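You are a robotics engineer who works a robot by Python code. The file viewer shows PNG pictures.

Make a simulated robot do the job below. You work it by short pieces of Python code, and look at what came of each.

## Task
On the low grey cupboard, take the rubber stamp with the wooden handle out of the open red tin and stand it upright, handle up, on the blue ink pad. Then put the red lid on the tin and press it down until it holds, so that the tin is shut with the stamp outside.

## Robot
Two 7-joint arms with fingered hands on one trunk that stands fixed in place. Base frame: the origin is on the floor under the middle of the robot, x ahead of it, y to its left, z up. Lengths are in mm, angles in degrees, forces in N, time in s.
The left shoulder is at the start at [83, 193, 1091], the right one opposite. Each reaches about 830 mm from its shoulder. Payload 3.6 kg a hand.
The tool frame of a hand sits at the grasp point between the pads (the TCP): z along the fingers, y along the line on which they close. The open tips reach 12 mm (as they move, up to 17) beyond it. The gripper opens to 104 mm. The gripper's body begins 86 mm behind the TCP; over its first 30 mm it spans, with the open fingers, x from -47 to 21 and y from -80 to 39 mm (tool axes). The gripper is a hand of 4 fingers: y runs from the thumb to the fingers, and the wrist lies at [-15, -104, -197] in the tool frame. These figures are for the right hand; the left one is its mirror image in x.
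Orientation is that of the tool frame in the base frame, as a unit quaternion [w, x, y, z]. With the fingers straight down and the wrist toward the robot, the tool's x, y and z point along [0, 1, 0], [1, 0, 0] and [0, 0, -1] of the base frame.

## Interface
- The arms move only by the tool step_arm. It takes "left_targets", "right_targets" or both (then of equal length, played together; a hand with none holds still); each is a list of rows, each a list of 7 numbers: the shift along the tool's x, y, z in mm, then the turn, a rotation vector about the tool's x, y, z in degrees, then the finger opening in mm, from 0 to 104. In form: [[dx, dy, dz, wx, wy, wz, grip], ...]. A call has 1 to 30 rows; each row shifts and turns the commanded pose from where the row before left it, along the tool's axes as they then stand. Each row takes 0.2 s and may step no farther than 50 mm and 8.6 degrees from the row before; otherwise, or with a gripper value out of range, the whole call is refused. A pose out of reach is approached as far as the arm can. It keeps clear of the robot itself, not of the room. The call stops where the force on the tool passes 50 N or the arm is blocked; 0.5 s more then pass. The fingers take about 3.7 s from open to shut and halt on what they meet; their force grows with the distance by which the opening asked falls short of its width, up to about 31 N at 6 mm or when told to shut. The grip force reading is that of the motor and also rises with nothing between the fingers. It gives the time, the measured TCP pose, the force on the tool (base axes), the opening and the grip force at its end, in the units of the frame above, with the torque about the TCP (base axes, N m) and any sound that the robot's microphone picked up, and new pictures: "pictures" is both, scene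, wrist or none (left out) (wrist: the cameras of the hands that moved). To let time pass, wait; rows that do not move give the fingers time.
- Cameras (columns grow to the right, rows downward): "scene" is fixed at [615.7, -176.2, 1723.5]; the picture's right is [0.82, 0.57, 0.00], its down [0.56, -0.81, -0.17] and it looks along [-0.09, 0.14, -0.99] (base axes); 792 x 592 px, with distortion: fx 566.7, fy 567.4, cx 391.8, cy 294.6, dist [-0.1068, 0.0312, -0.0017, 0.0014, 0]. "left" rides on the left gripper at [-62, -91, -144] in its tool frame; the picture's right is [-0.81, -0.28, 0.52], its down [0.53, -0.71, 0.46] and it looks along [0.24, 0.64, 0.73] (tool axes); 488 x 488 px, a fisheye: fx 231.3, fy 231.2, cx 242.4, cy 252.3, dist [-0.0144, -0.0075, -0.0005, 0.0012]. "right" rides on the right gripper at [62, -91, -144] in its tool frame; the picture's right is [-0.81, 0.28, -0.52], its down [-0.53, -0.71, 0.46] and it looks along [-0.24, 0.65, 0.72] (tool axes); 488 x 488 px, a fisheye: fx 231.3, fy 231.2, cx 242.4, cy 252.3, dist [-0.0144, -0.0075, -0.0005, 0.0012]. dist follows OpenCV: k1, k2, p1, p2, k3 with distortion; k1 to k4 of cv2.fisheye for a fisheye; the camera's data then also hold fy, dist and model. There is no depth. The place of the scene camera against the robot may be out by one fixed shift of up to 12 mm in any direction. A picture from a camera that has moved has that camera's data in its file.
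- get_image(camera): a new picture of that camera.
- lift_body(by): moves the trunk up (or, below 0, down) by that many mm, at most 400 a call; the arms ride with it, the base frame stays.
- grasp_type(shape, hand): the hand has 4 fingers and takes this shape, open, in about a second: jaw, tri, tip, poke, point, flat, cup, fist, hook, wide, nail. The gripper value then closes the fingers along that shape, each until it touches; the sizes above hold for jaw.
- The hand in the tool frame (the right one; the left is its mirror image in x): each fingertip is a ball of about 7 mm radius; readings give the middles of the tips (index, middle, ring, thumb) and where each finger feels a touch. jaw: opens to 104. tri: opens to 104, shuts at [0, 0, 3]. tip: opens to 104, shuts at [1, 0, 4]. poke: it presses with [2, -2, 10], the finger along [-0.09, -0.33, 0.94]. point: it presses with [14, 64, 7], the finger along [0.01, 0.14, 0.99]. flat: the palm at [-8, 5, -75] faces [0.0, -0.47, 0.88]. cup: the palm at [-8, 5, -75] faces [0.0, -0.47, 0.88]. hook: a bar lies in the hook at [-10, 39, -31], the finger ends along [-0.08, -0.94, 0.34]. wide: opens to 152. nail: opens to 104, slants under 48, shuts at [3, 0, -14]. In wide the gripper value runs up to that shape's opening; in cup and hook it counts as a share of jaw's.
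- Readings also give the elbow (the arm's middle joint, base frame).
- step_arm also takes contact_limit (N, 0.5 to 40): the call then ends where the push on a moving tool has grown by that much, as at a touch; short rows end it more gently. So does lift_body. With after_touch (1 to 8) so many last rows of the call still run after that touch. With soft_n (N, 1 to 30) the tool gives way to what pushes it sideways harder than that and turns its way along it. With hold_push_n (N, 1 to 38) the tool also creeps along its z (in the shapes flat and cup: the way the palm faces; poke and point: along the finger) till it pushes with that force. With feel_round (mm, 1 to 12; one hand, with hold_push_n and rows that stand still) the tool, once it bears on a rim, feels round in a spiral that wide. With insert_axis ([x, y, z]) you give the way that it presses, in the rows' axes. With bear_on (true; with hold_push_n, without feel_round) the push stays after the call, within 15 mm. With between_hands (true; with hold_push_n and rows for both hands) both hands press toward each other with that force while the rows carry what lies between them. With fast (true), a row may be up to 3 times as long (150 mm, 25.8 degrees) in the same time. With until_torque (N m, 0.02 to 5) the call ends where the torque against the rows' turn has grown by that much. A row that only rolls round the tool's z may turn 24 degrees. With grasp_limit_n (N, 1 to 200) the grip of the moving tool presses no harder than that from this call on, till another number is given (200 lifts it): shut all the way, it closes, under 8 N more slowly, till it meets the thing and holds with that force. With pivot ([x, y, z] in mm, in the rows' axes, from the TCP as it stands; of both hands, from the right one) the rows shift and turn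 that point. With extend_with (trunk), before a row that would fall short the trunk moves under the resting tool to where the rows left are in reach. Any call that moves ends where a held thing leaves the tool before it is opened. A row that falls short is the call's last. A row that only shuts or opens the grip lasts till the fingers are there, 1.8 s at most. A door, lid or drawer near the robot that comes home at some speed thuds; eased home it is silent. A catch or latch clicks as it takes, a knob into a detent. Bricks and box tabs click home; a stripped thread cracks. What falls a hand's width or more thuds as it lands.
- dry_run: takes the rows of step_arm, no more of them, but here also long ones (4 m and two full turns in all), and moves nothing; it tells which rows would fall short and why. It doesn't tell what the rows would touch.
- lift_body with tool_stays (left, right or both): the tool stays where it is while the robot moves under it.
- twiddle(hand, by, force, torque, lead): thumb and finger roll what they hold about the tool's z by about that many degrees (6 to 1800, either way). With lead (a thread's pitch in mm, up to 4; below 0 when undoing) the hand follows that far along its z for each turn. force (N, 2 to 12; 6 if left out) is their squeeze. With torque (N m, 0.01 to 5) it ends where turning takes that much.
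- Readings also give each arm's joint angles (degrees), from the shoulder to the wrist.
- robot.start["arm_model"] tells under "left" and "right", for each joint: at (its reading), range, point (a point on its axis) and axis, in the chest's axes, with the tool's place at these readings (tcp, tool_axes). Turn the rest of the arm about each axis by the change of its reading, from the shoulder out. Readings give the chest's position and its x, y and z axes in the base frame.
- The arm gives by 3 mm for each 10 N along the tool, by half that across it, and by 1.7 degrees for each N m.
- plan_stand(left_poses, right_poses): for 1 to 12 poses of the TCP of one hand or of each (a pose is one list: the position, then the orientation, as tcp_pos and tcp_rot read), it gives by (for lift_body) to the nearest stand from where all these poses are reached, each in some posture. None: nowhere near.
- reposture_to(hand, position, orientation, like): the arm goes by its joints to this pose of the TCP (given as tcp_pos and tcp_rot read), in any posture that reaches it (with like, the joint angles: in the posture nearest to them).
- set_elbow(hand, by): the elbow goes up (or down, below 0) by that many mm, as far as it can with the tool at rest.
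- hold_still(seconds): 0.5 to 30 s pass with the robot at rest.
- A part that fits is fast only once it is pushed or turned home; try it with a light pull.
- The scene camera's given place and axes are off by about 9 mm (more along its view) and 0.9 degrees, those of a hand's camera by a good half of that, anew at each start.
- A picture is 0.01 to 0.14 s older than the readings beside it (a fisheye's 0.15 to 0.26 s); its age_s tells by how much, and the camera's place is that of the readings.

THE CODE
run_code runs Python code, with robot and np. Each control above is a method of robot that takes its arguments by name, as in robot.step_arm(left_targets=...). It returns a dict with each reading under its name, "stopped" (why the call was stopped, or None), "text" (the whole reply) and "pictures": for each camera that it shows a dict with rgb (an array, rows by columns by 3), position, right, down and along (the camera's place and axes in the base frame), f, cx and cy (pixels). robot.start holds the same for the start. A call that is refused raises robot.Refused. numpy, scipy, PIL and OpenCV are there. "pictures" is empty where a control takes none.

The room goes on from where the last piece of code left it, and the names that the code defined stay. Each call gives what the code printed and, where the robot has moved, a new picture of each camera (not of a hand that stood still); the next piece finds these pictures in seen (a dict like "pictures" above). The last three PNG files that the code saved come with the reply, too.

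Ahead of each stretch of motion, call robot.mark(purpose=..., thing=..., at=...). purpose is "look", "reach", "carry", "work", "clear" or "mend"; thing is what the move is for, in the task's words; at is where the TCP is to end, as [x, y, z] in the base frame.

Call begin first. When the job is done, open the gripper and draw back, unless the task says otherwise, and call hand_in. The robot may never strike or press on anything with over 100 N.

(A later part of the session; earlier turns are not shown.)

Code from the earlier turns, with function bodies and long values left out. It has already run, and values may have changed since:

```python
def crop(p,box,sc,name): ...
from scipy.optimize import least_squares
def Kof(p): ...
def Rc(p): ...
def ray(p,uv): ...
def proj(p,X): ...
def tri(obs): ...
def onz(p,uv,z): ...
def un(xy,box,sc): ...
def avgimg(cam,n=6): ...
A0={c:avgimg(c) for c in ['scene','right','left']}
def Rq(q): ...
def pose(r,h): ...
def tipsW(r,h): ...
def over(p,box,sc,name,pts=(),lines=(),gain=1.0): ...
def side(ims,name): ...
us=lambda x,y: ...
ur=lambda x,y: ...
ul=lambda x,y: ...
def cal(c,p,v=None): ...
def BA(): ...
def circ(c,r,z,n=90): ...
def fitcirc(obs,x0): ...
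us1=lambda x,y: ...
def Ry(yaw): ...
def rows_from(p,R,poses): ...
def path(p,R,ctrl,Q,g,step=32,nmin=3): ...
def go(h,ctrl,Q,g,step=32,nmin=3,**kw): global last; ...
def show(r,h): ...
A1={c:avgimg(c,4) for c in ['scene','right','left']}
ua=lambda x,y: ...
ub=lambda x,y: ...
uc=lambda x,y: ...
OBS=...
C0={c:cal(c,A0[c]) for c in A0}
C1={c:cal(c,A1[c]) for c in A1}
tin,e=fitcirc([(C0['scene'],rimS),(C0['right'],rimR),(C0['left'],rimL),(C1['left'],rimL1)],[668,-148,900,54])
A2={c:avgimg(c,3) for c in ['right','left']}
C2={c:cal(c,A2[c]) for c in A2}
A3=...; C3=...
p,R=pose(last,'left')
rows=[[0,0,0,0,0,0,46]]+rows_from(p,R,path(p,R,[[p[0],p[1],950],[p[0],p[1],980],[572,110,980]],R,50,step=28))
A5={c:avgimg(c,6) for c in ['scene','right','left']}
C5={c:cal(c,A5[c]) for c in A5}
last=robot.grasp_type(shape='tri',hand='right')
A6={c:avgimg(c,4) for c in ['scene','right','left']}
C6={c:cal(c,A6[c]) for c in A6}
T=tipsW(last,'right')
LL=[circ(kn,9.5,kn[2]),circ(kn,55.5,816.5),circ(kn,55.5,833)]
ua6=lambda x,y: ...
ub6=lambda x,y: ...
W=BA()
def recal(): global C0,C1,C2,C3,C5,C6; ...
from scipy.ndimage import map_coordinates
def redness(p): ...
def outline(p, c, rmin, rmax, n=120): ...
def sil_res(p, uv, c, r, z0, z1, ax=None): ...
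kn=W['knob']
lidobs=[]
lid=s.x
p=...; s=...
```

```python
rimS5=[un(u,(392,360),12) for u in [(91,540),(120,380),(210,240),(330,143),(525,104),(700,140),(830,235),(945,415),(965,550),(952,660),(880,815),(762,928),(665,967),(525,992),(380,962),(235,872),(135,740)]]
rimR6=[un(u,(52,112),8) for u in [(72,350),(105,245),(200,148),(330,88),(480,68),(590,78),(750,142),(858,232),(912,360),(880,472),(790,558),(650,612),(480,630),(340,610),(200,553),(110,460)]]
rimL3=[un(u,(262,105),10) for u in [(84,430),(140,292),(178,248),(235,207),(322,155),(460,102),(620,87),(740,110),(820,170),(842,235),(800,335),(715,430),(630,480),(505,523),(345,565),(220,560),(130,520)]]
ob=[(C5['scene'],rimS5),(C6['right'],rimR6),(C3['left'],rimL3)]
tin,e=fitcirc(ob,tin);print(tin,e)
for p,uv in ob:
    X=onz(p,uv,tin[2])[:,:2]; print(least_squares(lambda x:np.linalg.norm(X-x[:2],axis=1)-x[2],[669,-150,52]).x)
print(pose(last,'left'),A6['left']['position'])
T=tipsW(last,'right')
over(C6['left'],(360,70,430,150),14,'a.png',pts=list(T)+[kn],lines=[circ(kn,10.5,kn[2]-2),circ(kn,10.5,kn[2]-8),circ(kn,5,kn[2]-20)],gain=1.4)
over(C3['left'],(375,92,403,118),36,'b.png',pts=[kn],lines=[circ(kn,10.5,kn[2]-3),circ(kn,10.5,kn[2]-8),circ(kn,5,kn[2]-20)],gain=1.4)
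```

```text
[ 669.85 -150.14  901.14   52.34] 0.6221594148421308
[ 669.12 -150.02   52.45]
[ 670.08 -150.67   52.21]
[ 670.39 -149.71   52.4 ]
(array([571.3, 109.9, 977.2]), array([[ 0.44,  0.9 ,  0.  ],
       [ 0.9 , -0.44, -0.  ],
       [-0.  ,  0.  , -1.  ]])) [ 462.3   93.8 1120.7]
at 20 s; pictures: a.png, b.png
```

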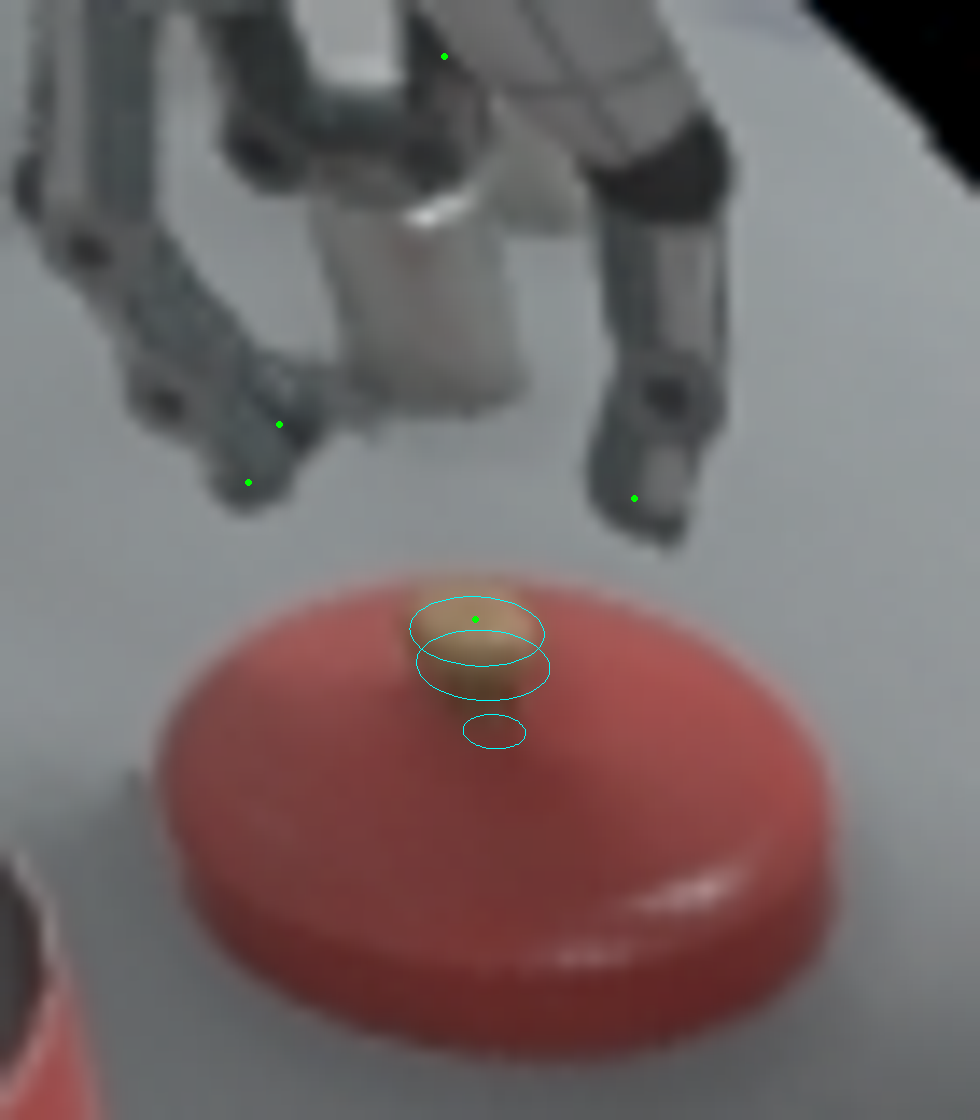

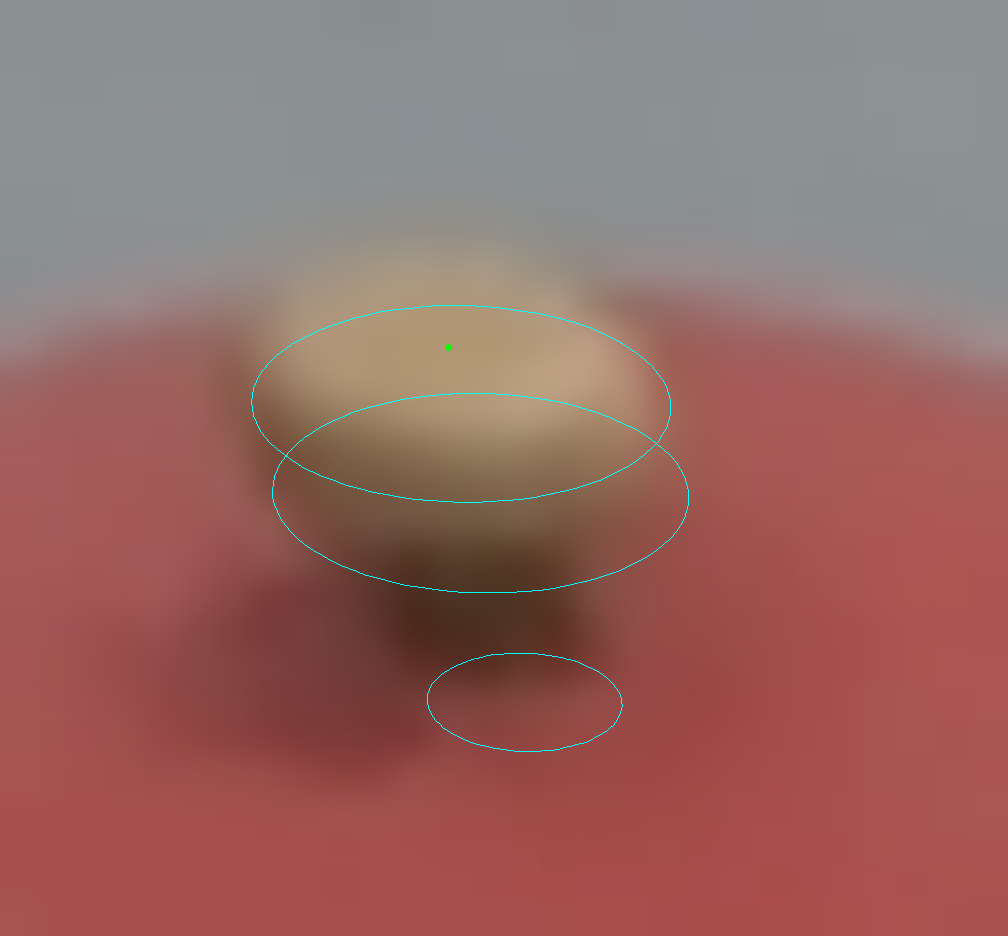

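```python
go('right',[[617.8,-319.0,861.5]],Ry(0),40,step=13)
print(last['stopped'],last['right_tcp_pos'],last['right_wrist_force'])
p,R=pose(last,'right')
if not last['stopped'] and np.linalg.norm(p-[617.8,-319,861.5])<2.5 and np.linalg.norm(last['right_wrist_force'])<3:
    last=robot.step_arm(right_targets=[[0,0,0,0,0,0,0]],grasp_limit_n=28)
show(last,'right')
A7={c:avgimg(c,4) for c in ['scene','right','left']};C7={c:cal(c,A7[c]) for c in A7};S7=last
T=tipsW(last,'right')
LL=[circ(lid,lid[2],lid[3]),circ(lid,lid[2],lid[4])]
over(C7['right'],(135,215,305,375),6,'a.png',pts=list(T)+[kn],lines=LL,gain=1.4)
over(C7['left'],(360,80,430,150),12,'b.png',pts=list(T)+[kn],lines=LL,gain=1.4)
```

```text
None [616.8, -319.1, 862.3] [0.2, -0.2, 0.3]
stopped: None
clock: 22.5
right_tcp_pos: [618.9, -319.8, 863.7]
right_tcp_rot: [0.001, 0.707, 0.707, 0.001]
right_wrist_force: [0.1, -0.4, 1.9]
right_mean force: [0.11, -0.11, 0.52]
right_moment: [0.01, -0.06, 0.0]
right_finger_gap: 10.2
right_grasp_force: 20.0
right_shape: tri
right_fingertips: [[9.4, 9.8, 3.9], [-9.7, 13.0, 4.1], [-24.7, -6.8, -59.6], [-0.6, -15.5, 2.9]]
right_touch: [[6.1, 8.2, 5.4], [-7.6, 9.6, 5.4], -, [-0.6, -10.1, 3.8]]
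right_joint angles: [-19.3, 132.9, 26.0, 93.5, -96.2, 26.4, -130.0]
right_elbow: [278.6, -412.6, 1205.7]
right joints allow a turn about the tool's z of: [90.0, 0.0]
chest position: [65.9, 0.3, 1101.9]
at 22 s; pictures: scene, right, a.png, b.png
```

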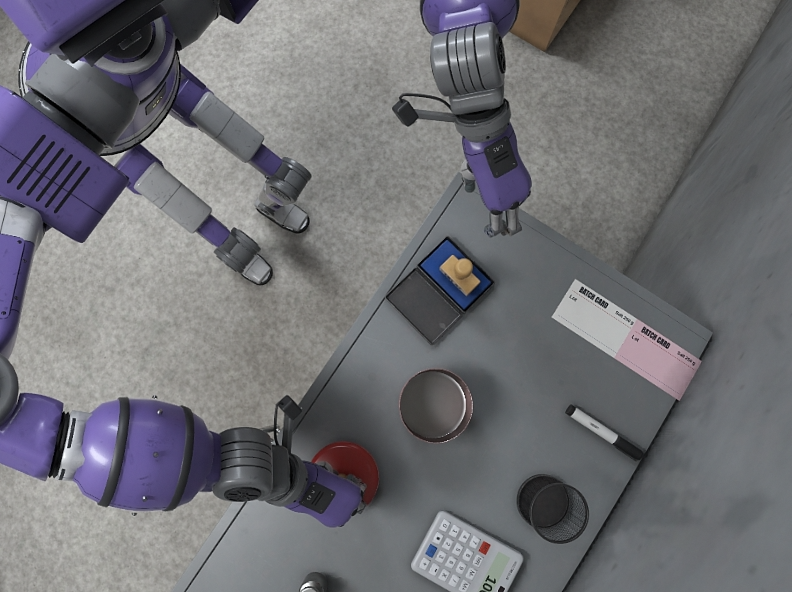

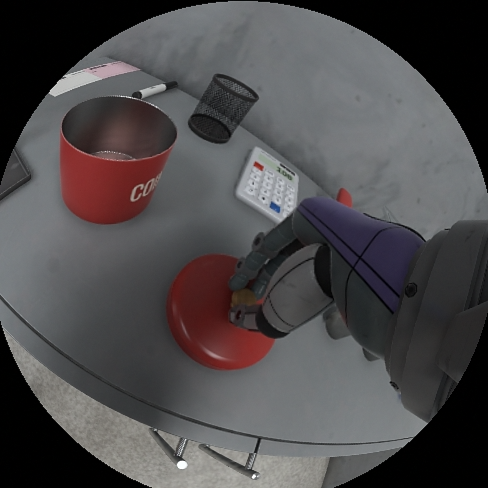

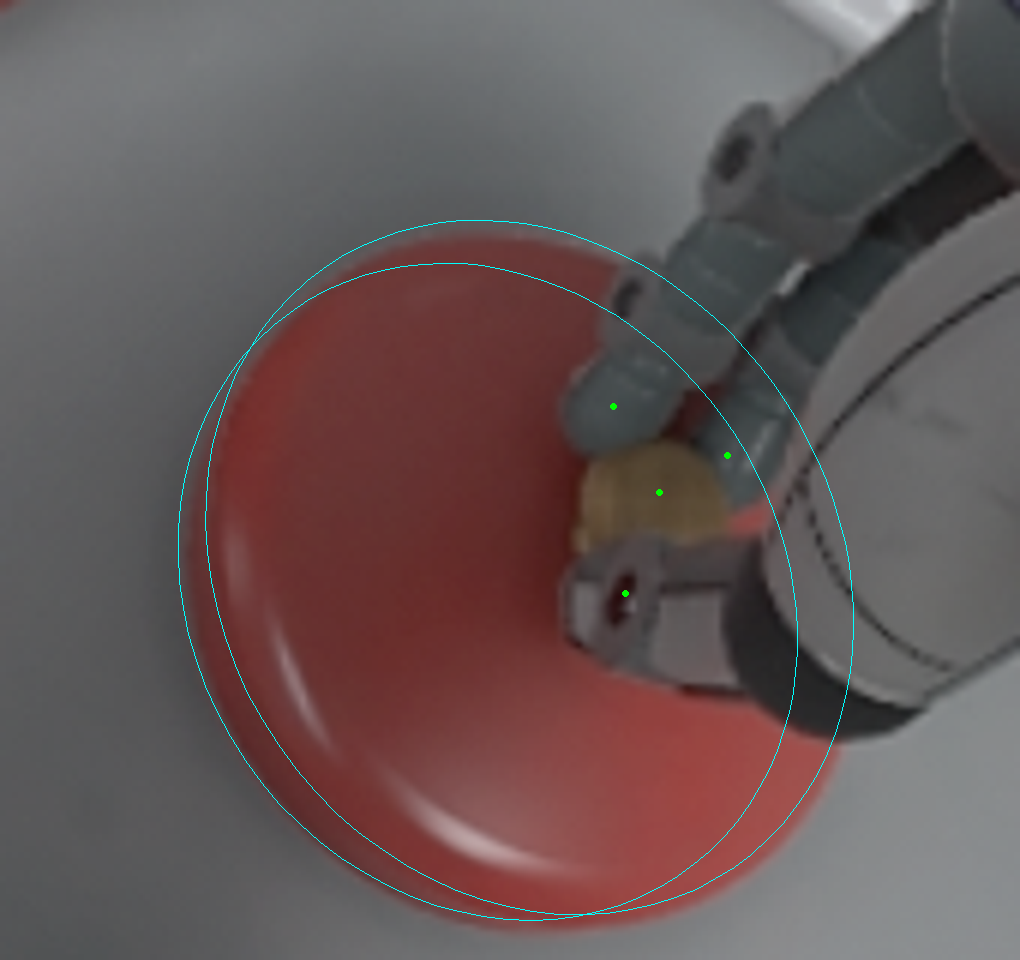

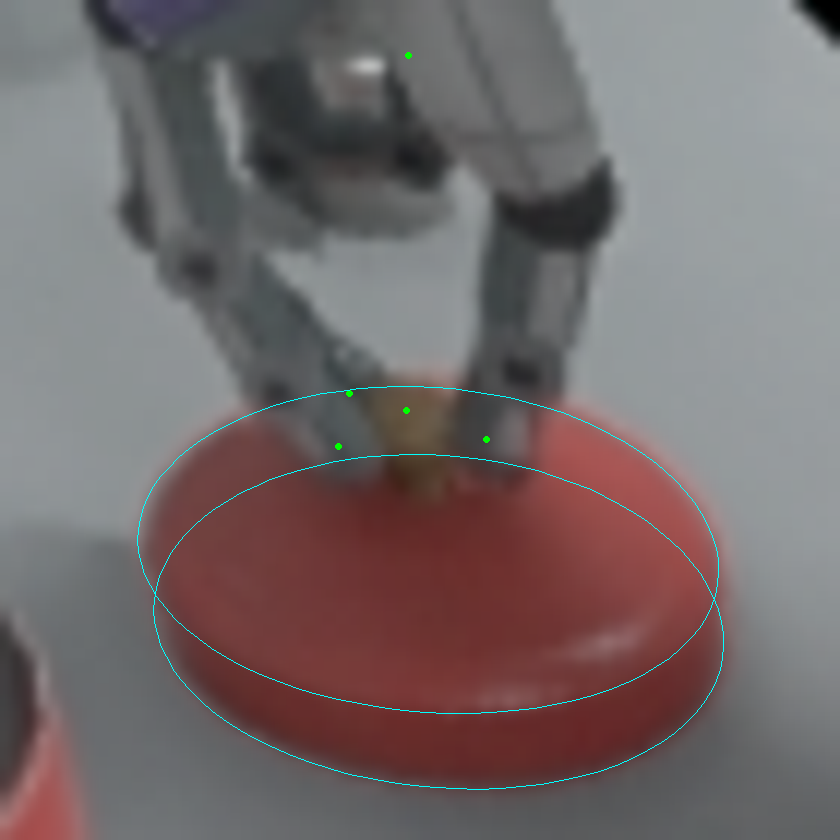

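```python
p,R=pose(last,'right')
ctrl=[[p[0],p[1],930],[p[0],p[1],990],[671.5,-150,1000],[671.5,-150,958]]
PP=path(p,R,ctrl,Ry(0),0,step=24)
print(np.array([[*q,np.linalg.norm(q[:2]-tin[:2])] for q,_,_ in PP]))
d=robot.dry_run(right_targets=rows_from(p,R,PP+[([671.5,-150,920],Ry(0),0)]));print(d['text'])
if 'every row is in reach' in d['text']:
    robot.mark(purpose='carry',thing='red lid onto the tin',at=[671.5,-150,940])
    go('right',ctrl,Ry(0),0,step=24); show(last,'right')
    A8={c:avgimg(c,6) for c in ['scene','right','left']};C8={c:cal(c,A8[c]) for c in A8};S8=last
    T=tipsW(last,'right'); LT=[circ(tin,tin[3],tin[2]),circ(tin,tin[3],822)]
    over(C8['right'],(115,215,305,385),6,'a.png',pts=list(T),lines=LT,gain=1.4)
    over(C8['left'],(290,90,385,205),9,'b.png',pts=list(T),lines=LT,gain=1.4)
    over(C8['scene'],(385,355,490,455),9,'c.png',lines=LT[:1],gain=1.4)
```

```text
[[ 618.91 -319.78  872.36  177.12]
 [ 619.   -319.48  884.35  176.81]
 [ 619.41 -318.16  899.4   175.43]
 [ 620.6  -314.31  916.79  171.4 ]
 [ 623.19 -305.95  934.9   162.65]
 [ 627.47 -292.14  951.22  148.19]
 [ 633.09 -273.99  963.96  129.19]
 [ 639.45 -253.46  972.84  107.7 ]
 [ 646.04 -232.2   978.28   85.44]
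 [ 652.47 -211.45  980.76   63.72]
 [ 658.43 -192.2   980.64   43.58]
 [ 663.66 -175.3   978.15   25.91]
 [ 667.89 -161.66  973.3    11.68]
 [ 670.67 -152.67  966.03    2.66]
 [ 671.5  -150.    958.      1.65]]
every row is in reach
right fingertips at the last pose, as now bent (base frame): [[681.0, -141.0, 914.0], [683.0, -158.0, 914.0], [664.0, -175.0, 978.0], [656.0, -150.0, 915.0]]
stopped: stopped in row 7 (right hand): the held thing left the tool; the commanded pose is now the measured one
clock: 24.1
right_tcp_pos: [627.9, -292.1, 950.6]
right_tcp_rot: [0.0, 0.707, 0.708, -0.004]
right_wrist_force: [-1.1, -0.4, 0.3]
right_moment: [-0.02, -0.02, 0.0]
right_finger_gap: 0.0
right_grasp_force: 4.5
right_shape: tri
right_fingertips: [[10.7, 4.6, 4.6], [-8.6, 3.6, 2.5], [-24.3, -6.8, -57.3], [0.4, 2.0, -1.4]]
right_joint angles: [-11.3, 136.0, 30.7, 92.1, -82.4, 37.2, -139.3]
right_elbow: [265.0, -396.8, 1242.5]
right joints allow a turn about the tool's z of: [80.0, -10.0]
chest position: [66.0, 0.5, 1101.9]
stopped in row 7 (right hand): the held thing left the tool; the commanded pose is now the measured one
at 24 s; pictures: scene, right, a.png, b.png, c.png
```

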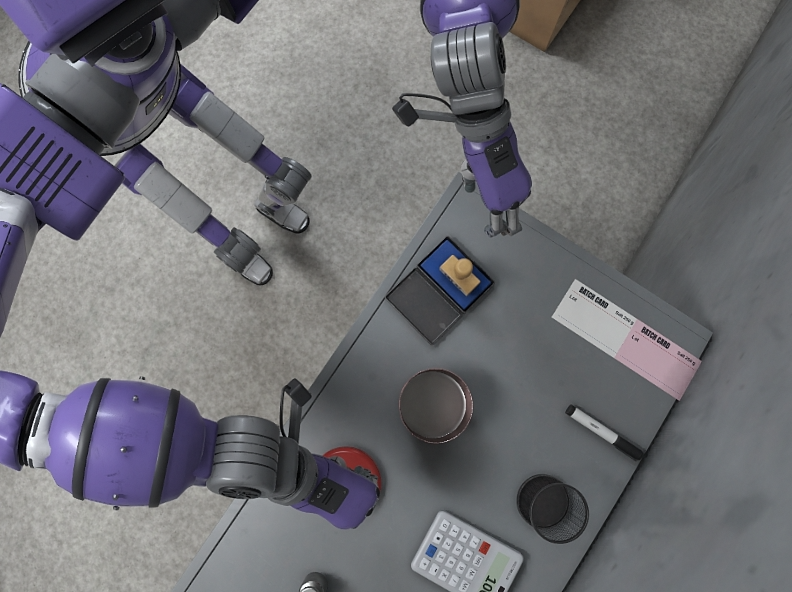

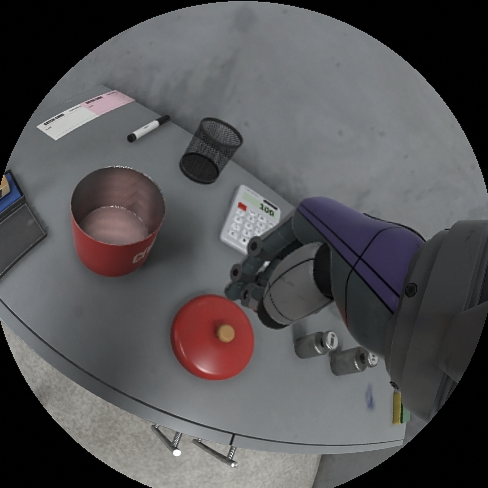

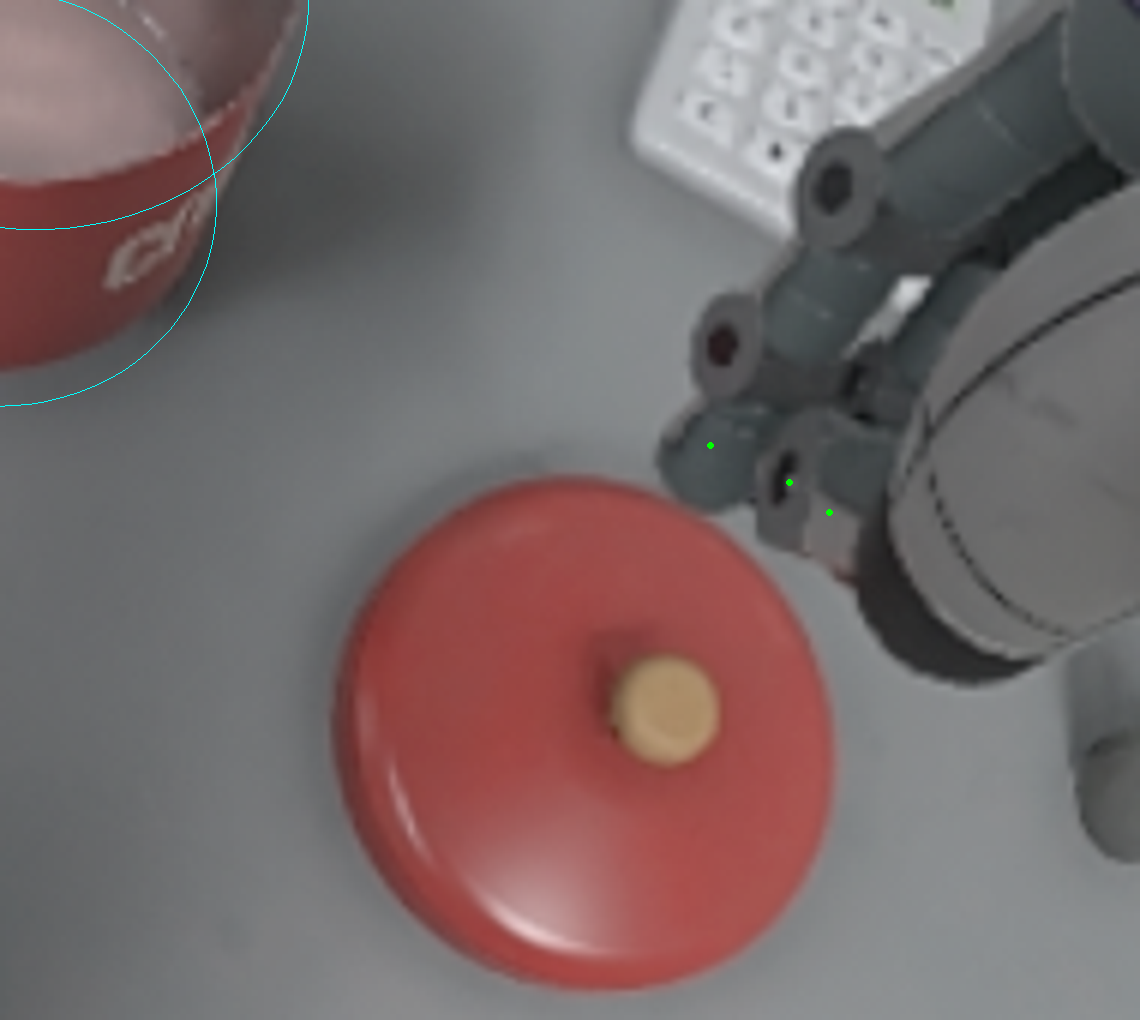

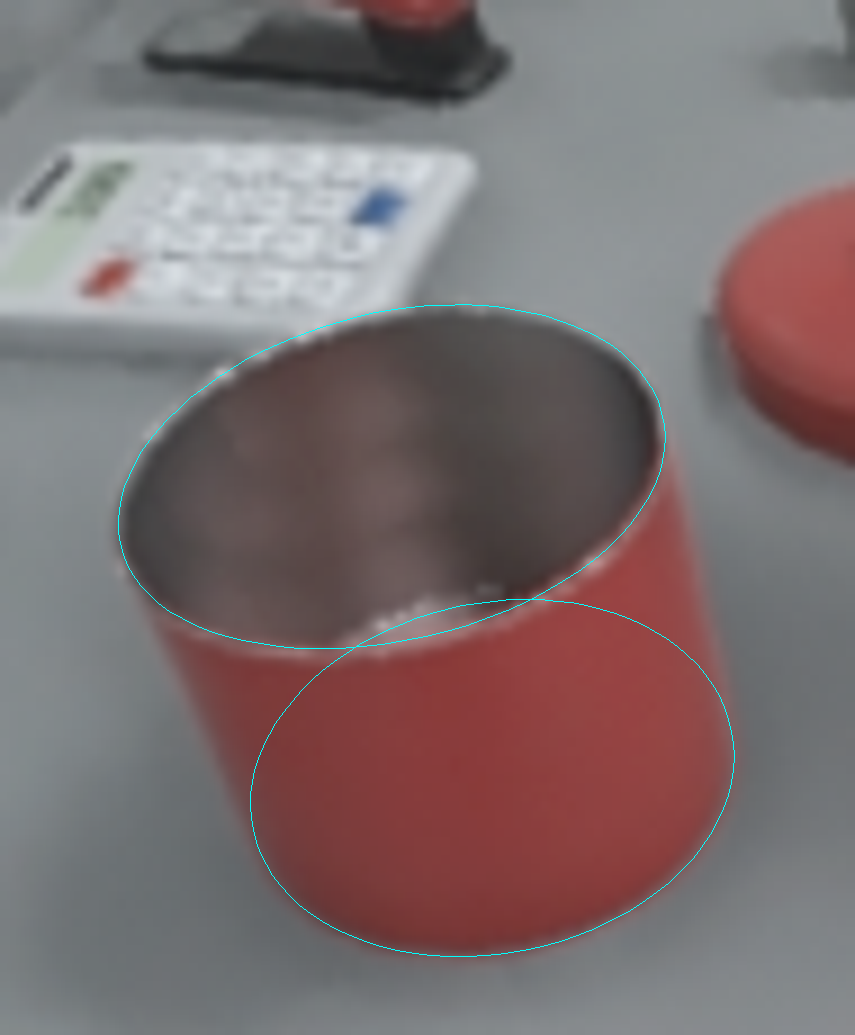

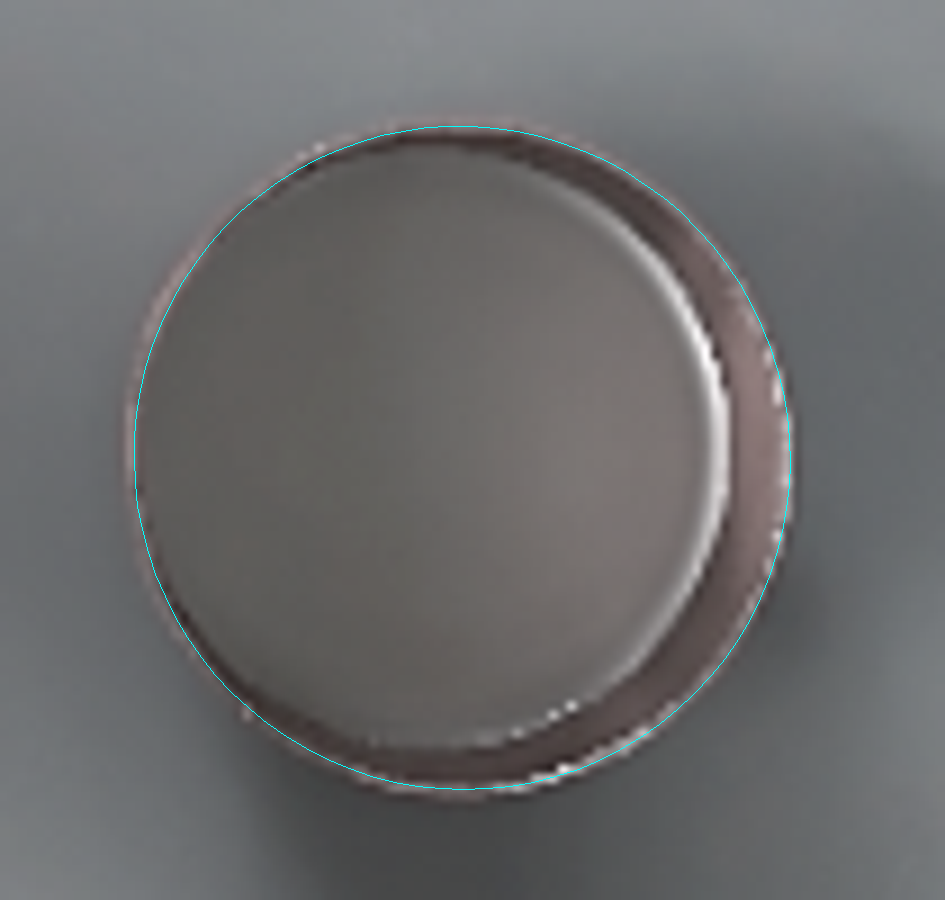

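```python
print(last['text'])
r=robot.get_image(camera='right'); print(r['text'])
A8={c:avgimg(c,8) for c in ['scene','right','left']};C8={c:cal(c,A8[c]) for c in A8}
print(A8['right']['position'],A8['right']['age_s'])
for nm,p,rr in [('r',C8['right'],(25,55)),('l',C8['left'],(8,32))]:
    o=outline(p,proj(p,[617,-324,828]),*rr)
    if nm=='l': o=o[(o[:,2]<205)|(o[:,2]>330)]
    s=least_squares(lambda x:sil_res(p,o[:,:2],x[:2],x[2],lid[3],lid[4]),lid[:3],loss='soft_l1',f_scale=.5); print(nm,len(o),s.x,np.median(abs(s.fun)))
p=C6['left'];o=outline(p,proj(p,[617,-319,828]),8,32);o=o[(o[:,2]<205)|(o[:,2]>330)]
print('before l',least_squares(lambda x:sil_res(p,o[:,:2],x[:2],x[2],lid[3],lid[4]),lid[:3],loss='soft_l1',f_scale=.5).x)
p=C7['right'];o=outline(p,proj(p,[617,-319,828]),35,70);o=o[(o[:,2]>50)&(o[:,2]<275)]
print('gripped r',least_squares(lambda x:sil_res(p,o[:,:2],x[:2],x[2],lid[3],lid[4]),lid[:3],loss='soft_l1',f_scale=.5).x)
over(C8['right'],(60,150,305,390),4,'a.png',lines=LT+LL,gain=1.4)
side([over(C[ 'left'],(378,104,412,134),14,None,gain=1.6) for C in (C5,C7,C8)],'b.png')
```

```text
clock: 24.1
left_tcp_pos: [571.3, 110.1, 977.0]
left_tcp_rot: [0.001, 0.848, 0.531, 0.0]
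left_wrist_force: [-0.3, -0.2, -0.2]
left_moment: [-0.01, 0.01, -0.01]
left_finger_gap: 48.9
left_grasp_force: 0.1
left_shape: tri
left_fingertips: [[-8.0, 31.2, 4.1], [8.2, 31.7, 3.9], [24.7, -6.7, -54.8], [0.5, -33.3, 3.1]]
left_joint angles: [127.1, 46.3, -79.6, 105.5, 75.1, -71.2, 35.6]
left_elbow: [319.4, 397.9, 1109.6]
right_tcp_pos: [627.9, -292.1, 950.6]
right_tcp_rot: [0.0, 0.707, 0.708, -0.004]
right_wrist_force: [-1.1, -0.4, 0.3]
right_moment: [-0.02, -0.02, 0.0]
right_finger_gap: 0.0
right_grasp_force: 4.5
right_shape: tri
right_fingertips: [[10.7, 4.6, 4.6], [-8.6, 3.6, 2.5], [-24.3, -6.8, -57.3], [0.4, 2.0, -1.4]]
right_joint angles: [-11.3, 136.0, 30.7, 92.1, -82.4, 37.2, -139.3]
right_elbow: [265.0, -396.8, 1242.5]
right joints allow a turn about the tool's z of: [80.0, -10.0]
trunk travel left (down, up): [-321.0, 215.0]
chest position: [66.0, 0.5, 1101.9]
chest axes: [[0.837, -0.0002, -0.5472], [0.0001, 1.0, -0.0003], [0.5472, 0.0002, 0.837]]
stopped in row 7 (right hand): the held thing left the tool; the commanded pose is now the measured one
taken
[ 538.4 -228.  1095.4] 0.221
r 120 [ 628.14 -322.7    56.08] 0.10306894336209993
l 78 [ 623.35 -324.52   54.56] 0.13404373533811054
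before l [ 618.21 -319.32   54.41]
gripped r [ 616.36 -320.82   54.66]
at 24 s; pictures: a.png, b.png
```

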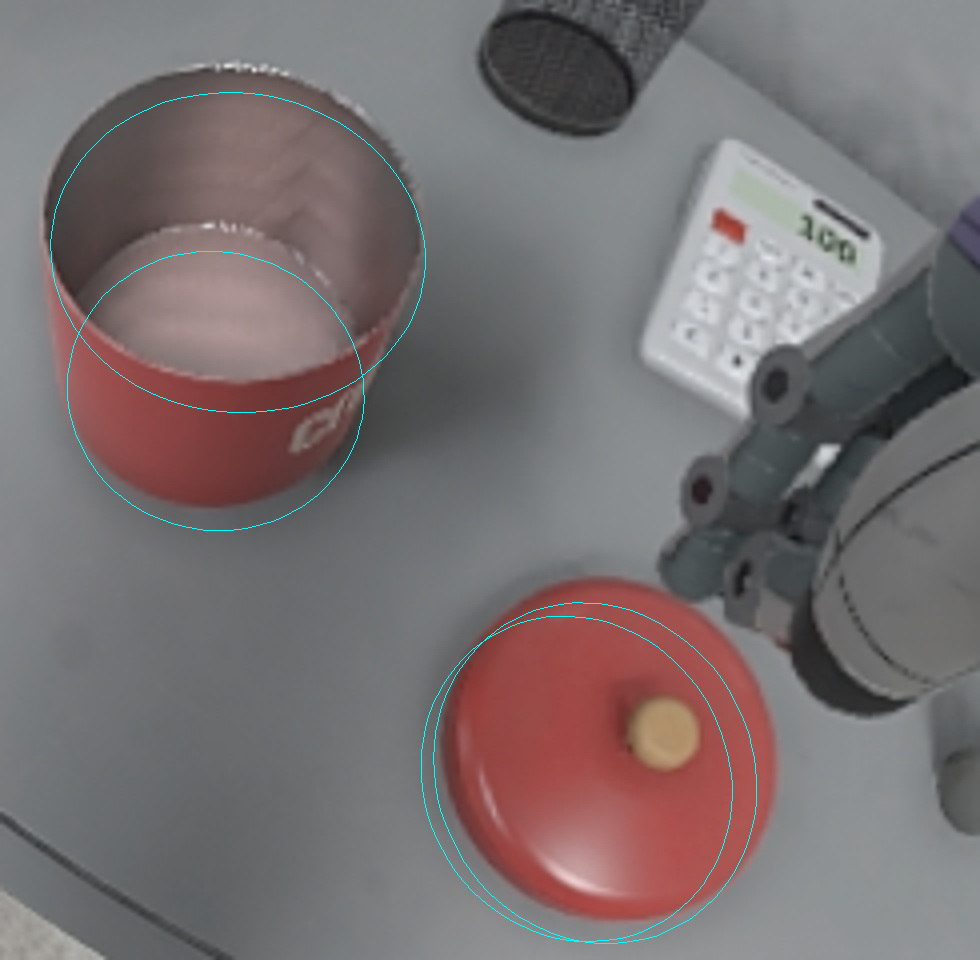

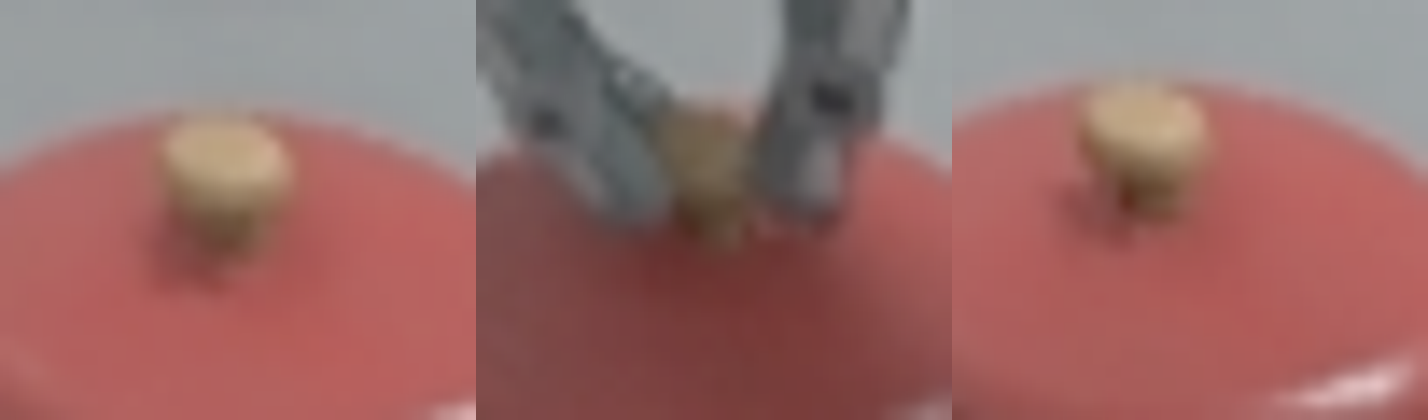

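```python
robot.mark(purpose='mend',thing='red lid',at=[622.6,-324.1,858])
go('right',[[622.6,-324.1,925],[622.6,-324.1,882]],Ry(0),36,step=15); show(last,'right')
A9={c:avgimg(c,6) for c in ['scene','right','left']};C9={c:cal(c,A9[c]) for c in A9};S9=last
p=C9['right'];o=outline(p,proj(p,[622,-324,828]),35,70);o=o[(o[:,2]>50)&(o[:,2]<290)]
l9=least_squares(lambda x:sil_res(p,o[:,:2],x[:2],x[2],lid[3],lid[4]),lid[:3],loss='soft_l1',f_scale=.5).x;print(l9)
T=tipsW(last,'right')
LL=[circ(l9,lid[2],lid[3]),circ(l9,lid[2],lid[4])]
over(C9['right'],(50,100,305,385),4,'a.png',pts=list(T)+[W['red']],lines=LL+LT,gain=1.4)
over(C9['left'],(360,80,430,150),12,'b.png',pts=list(T),lines=LL,gain=1.4)
```

```text
stopped: None
clock: 26.2
right_tcp_pos: [621.1, -323.4, 883.0]
right_tcp_rot: [0.0, 0.706, 0.708, 0.0]
right_wrist_force: [0.5, 0.0, -0.5]
right_moment: [-0.03, 0.0, -0.01]
right_finger_gap: 36.4
right_grasp_force: 0.0
right_shape: tri
right_fingertips: [[8.3, 24.2, 3.7], [-9.7, 25.0, 4.6], [-25.3, -6.8, -54.7], [-0.4, -26.7, 2.9]]
right_joint angles: [-17.0, 132.8, 26.1, 92.5, -90.5, 28.2, -135.6]
right_elbow: [267.9, -414.9, 1211.6]
right joints allow a turn about the tool's z of: [90.0, 0.0]
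chest position: [65.9, 0.3, 1101.9]
[ 622.56 -324.36   54.  ]
at 26 s; pictures: scene, right, a.png, b.png
```

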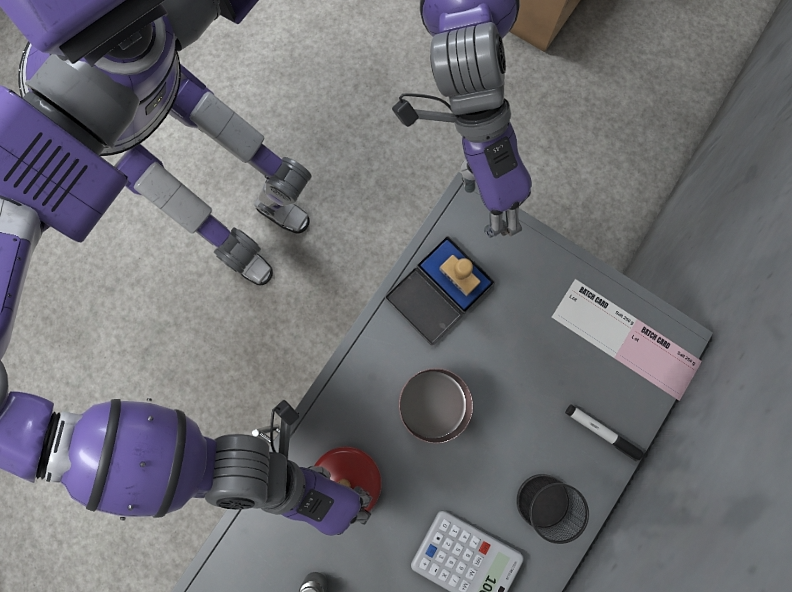

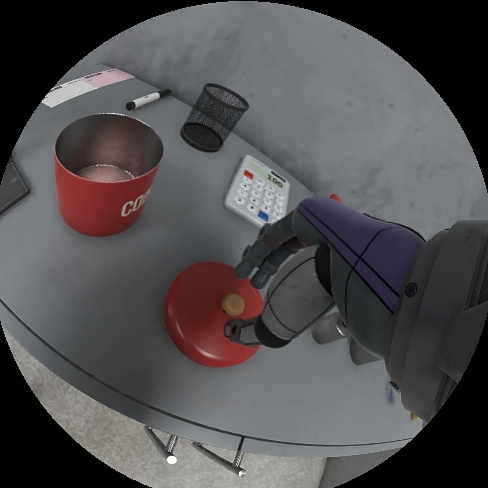

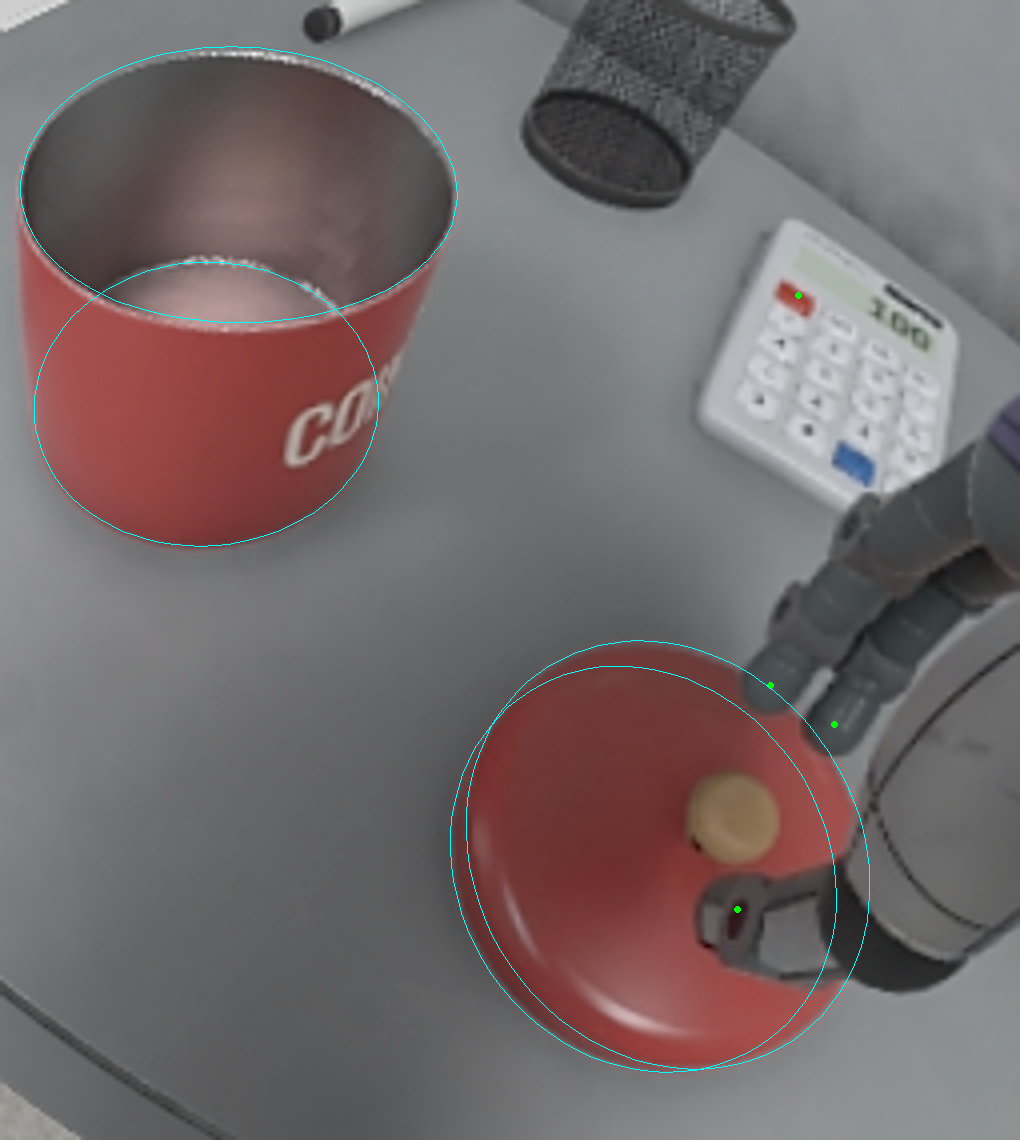

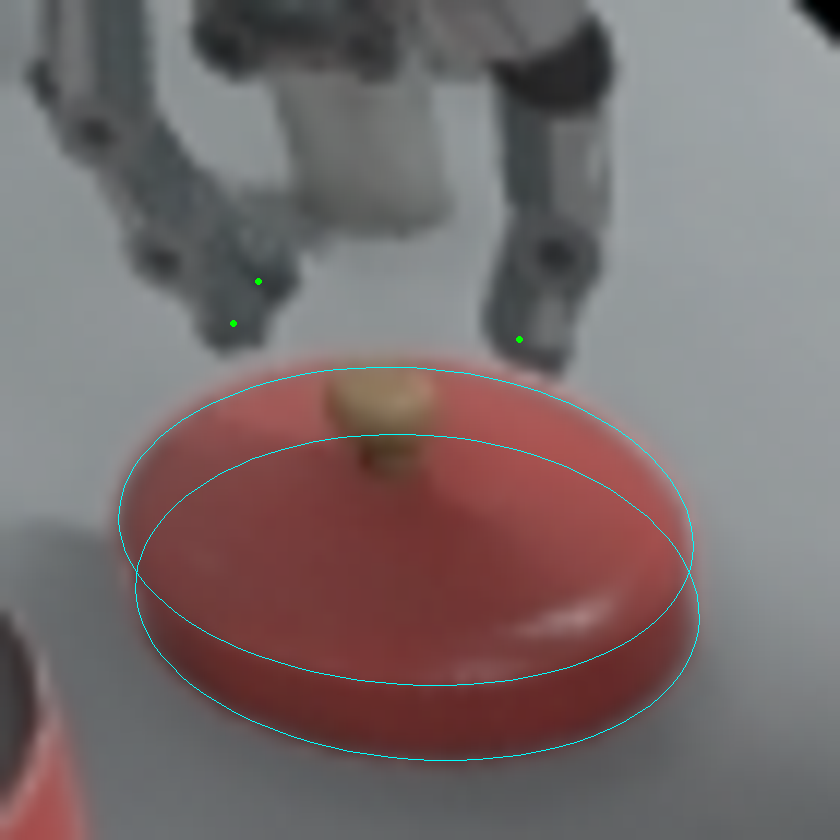

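```python
rows=[[-0.2,0.6,5,0,0,0,36]]*3+[[0,0,d,0,0,0,36] for d in [4,3,2,2,2,1.5,1.5,1.5,1.5,1.5]]
last=robot.step_arm(right_targets=rows,contact_limit=2.0); show(last,'right')
A10={c:avgimg(c,4) for c in ['right','left']};C10={c:cal(c,A10[c]) for c in A10};S10=last
T=tipsW(last,'right')
over(C10['right'],(135,215,305,385),6,'a.png',pts=list(T),lines=LL,gain=1.4)
over(C10['left'],(360,80,430,150),12,'b.png',pts=list(T),lines=LL,gain=1.4)
```

```text
stopped: stopped in row 8 (right hand): the force on the tool changed by as much as was asked; the commanded pose now lies on the row's line, as far along as the tool got
clock: 28.4
right_tcp_pos: [622.7, -324.2, 858.0]
right_tcp_rot: [0.0, 0.706, 0.708, 0.001]
right_wrist_force: [0.3, -1.2, 1.0]
right_moment: [-0.05, -0.03, 0.02]
right_finger_gap: 36.4
right_grasp_force: 0.0
right_shape: tri
right_fingertips: [[8.3, 24.2, 3.7], [-7.7, 25.6, 3.7], [-25.3, -6.8, -54.7], [-0.4, -26.7, 2.9]]
right_touch: [[9.4, 26.9, 12.1], -, -, -]
right_joint angles: [-20.4, 133.8, 25.4, 91.4, -94.0, 25.0, -131.9]
right_elbow: [279.9, -408.7, 1204.5]
right joints allow a turn about the tool's z of: [90.0, 0.0]
chest position: [65.8, 0.3, 1101.9]
stopped in row 8 (right hand): the force on the tool changed by as much as was asked; the commanded pose now lies on the row's line, as far along as the tool got
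at 28 s; pictures: scene, right, a.png, b.png
```

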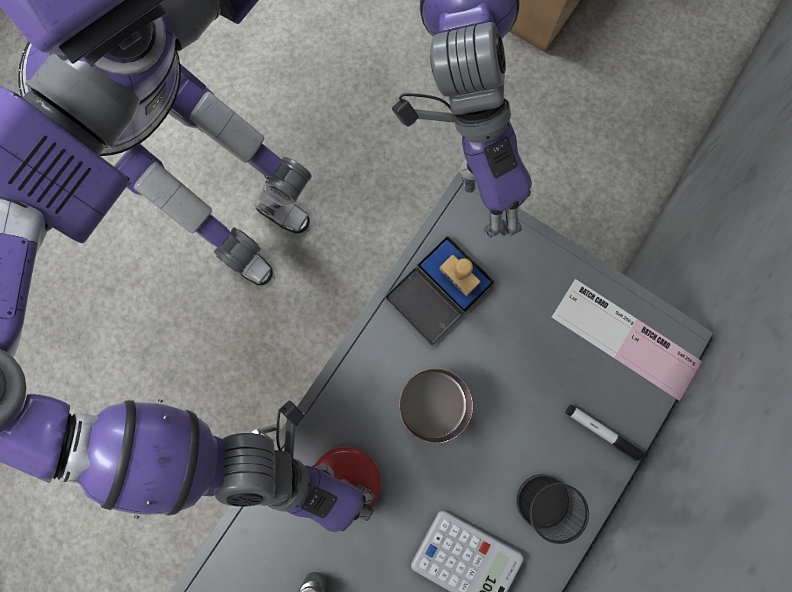

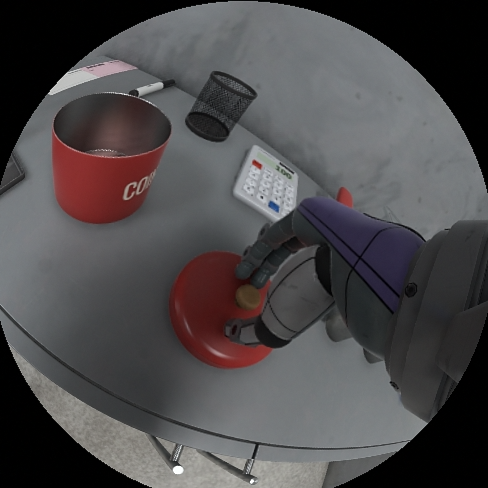

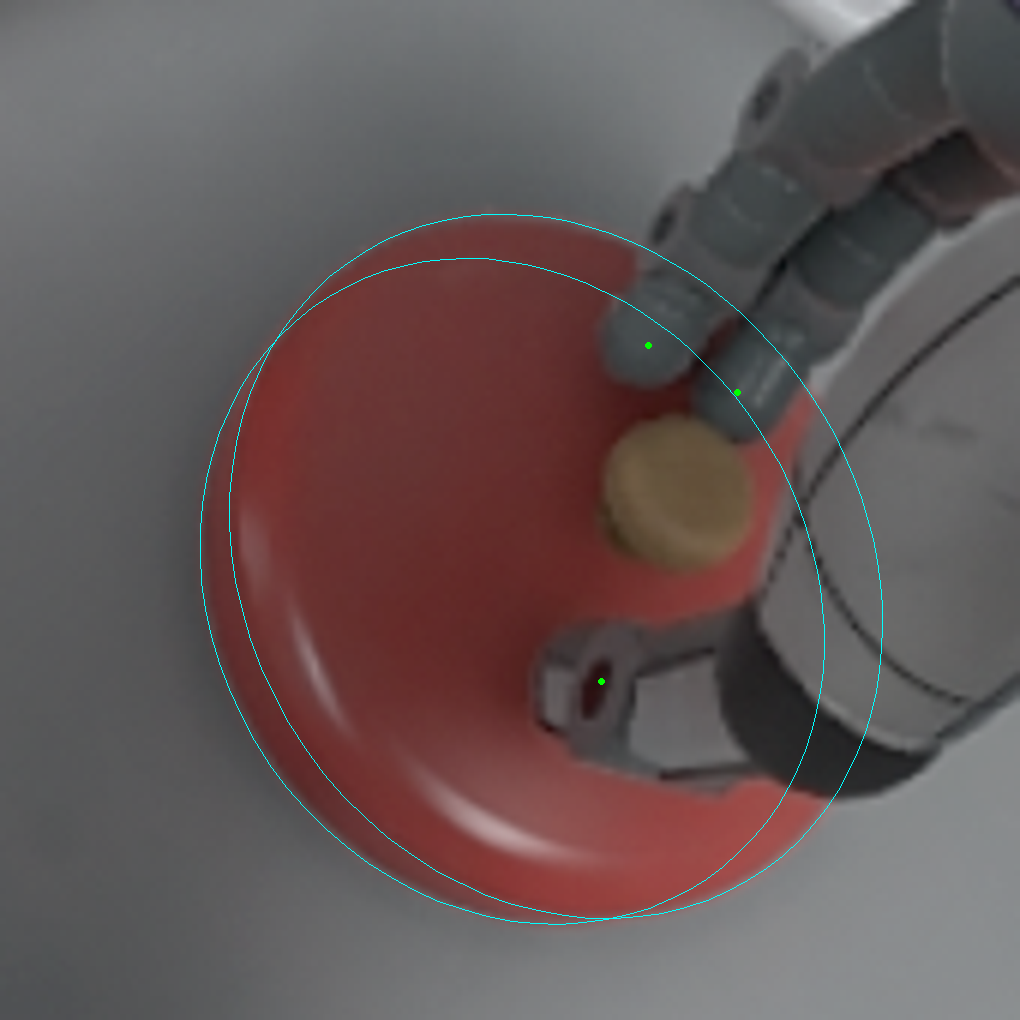

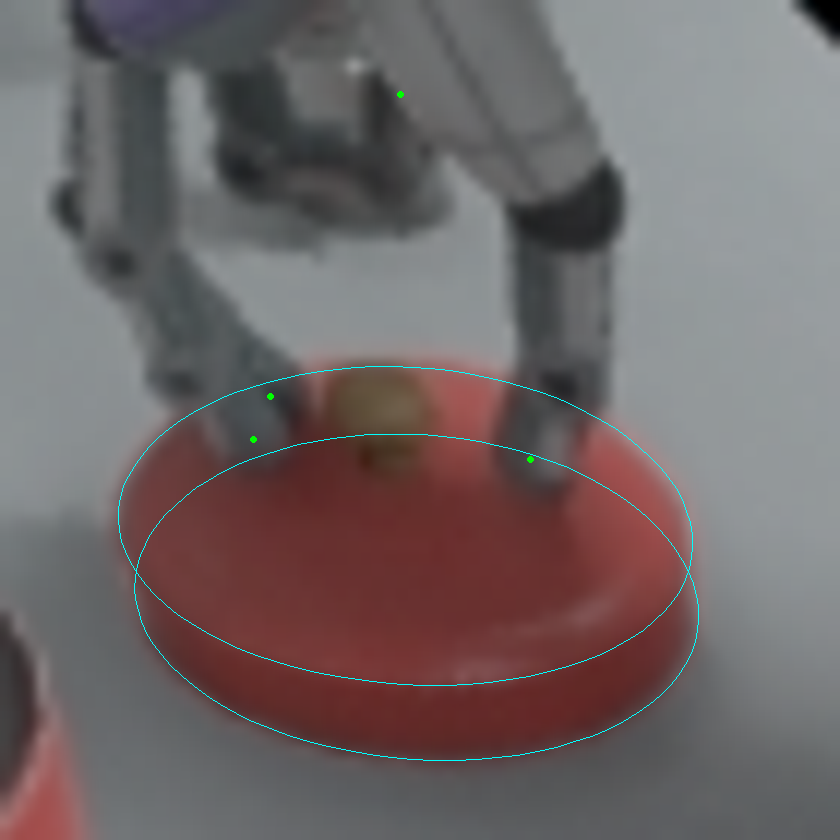

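```python
last=robot.step_arm(right_targets=[[0,0.3,-1.0,0,0,0,30],[0,0,0,0,0,0,0],[0,0,0,0,0,0,0],[0,0,0,0,0,0,0]],grasp_limit_n=14); show(last,'right')
A11={c:avgimg(c,4) for c in ['right','left']};C11={c:cal(c,A11[c]) for c in A11};S11=last
T=tipsW(last,'right')
over(C11['right'],(135,215,305,385),6,'a.png',pts=list(T),lines=LL,gain=1.4)
over(C11['left'],(360,80,430,150),12,'b.png',pts=list(T),lines=LL,gain=1.4)
```

```text
stopped: None
clock: 30.6
right_tcp_pos: [625.2, -324.4, 860.5]
right_tcp_rot: [0.0, 0.706, 0.708, 0.0]
right_wrist_force: [0.2, 0.1, 0.7]
right_mean force: [-0.08, 0.02, -0.14]
right_moment: [-0.01, 0.04, 0.01]
right_finger_gap: 18.4
right_grasp_force: 14.2
right_shape: tri
right_fingertips: [[8.1, 13.9, 3.3], [-9.1, 16.2, 3.1], [-24.5, -5.8, -63.8], [1.4, -12.6, 2.0]]
right_touch: [[4.9, 10.3, 0.4], [-5.9, 13.3, 0.8], -, [-1.1, -9.1, 1.3]]
right_joint angles: [-20.4, 134.0, 25.6, 91.2, -93.6, 25.2, -132.2]
right_elbow: [280.0, -406.7, 1202.8]
right joints allow a turn about the tool's z of: [90.0, 0.0]
chest position: [66.0, 0.3, 1101.9]
at 31 s; pictures: scene, right, a.png, b.png
```

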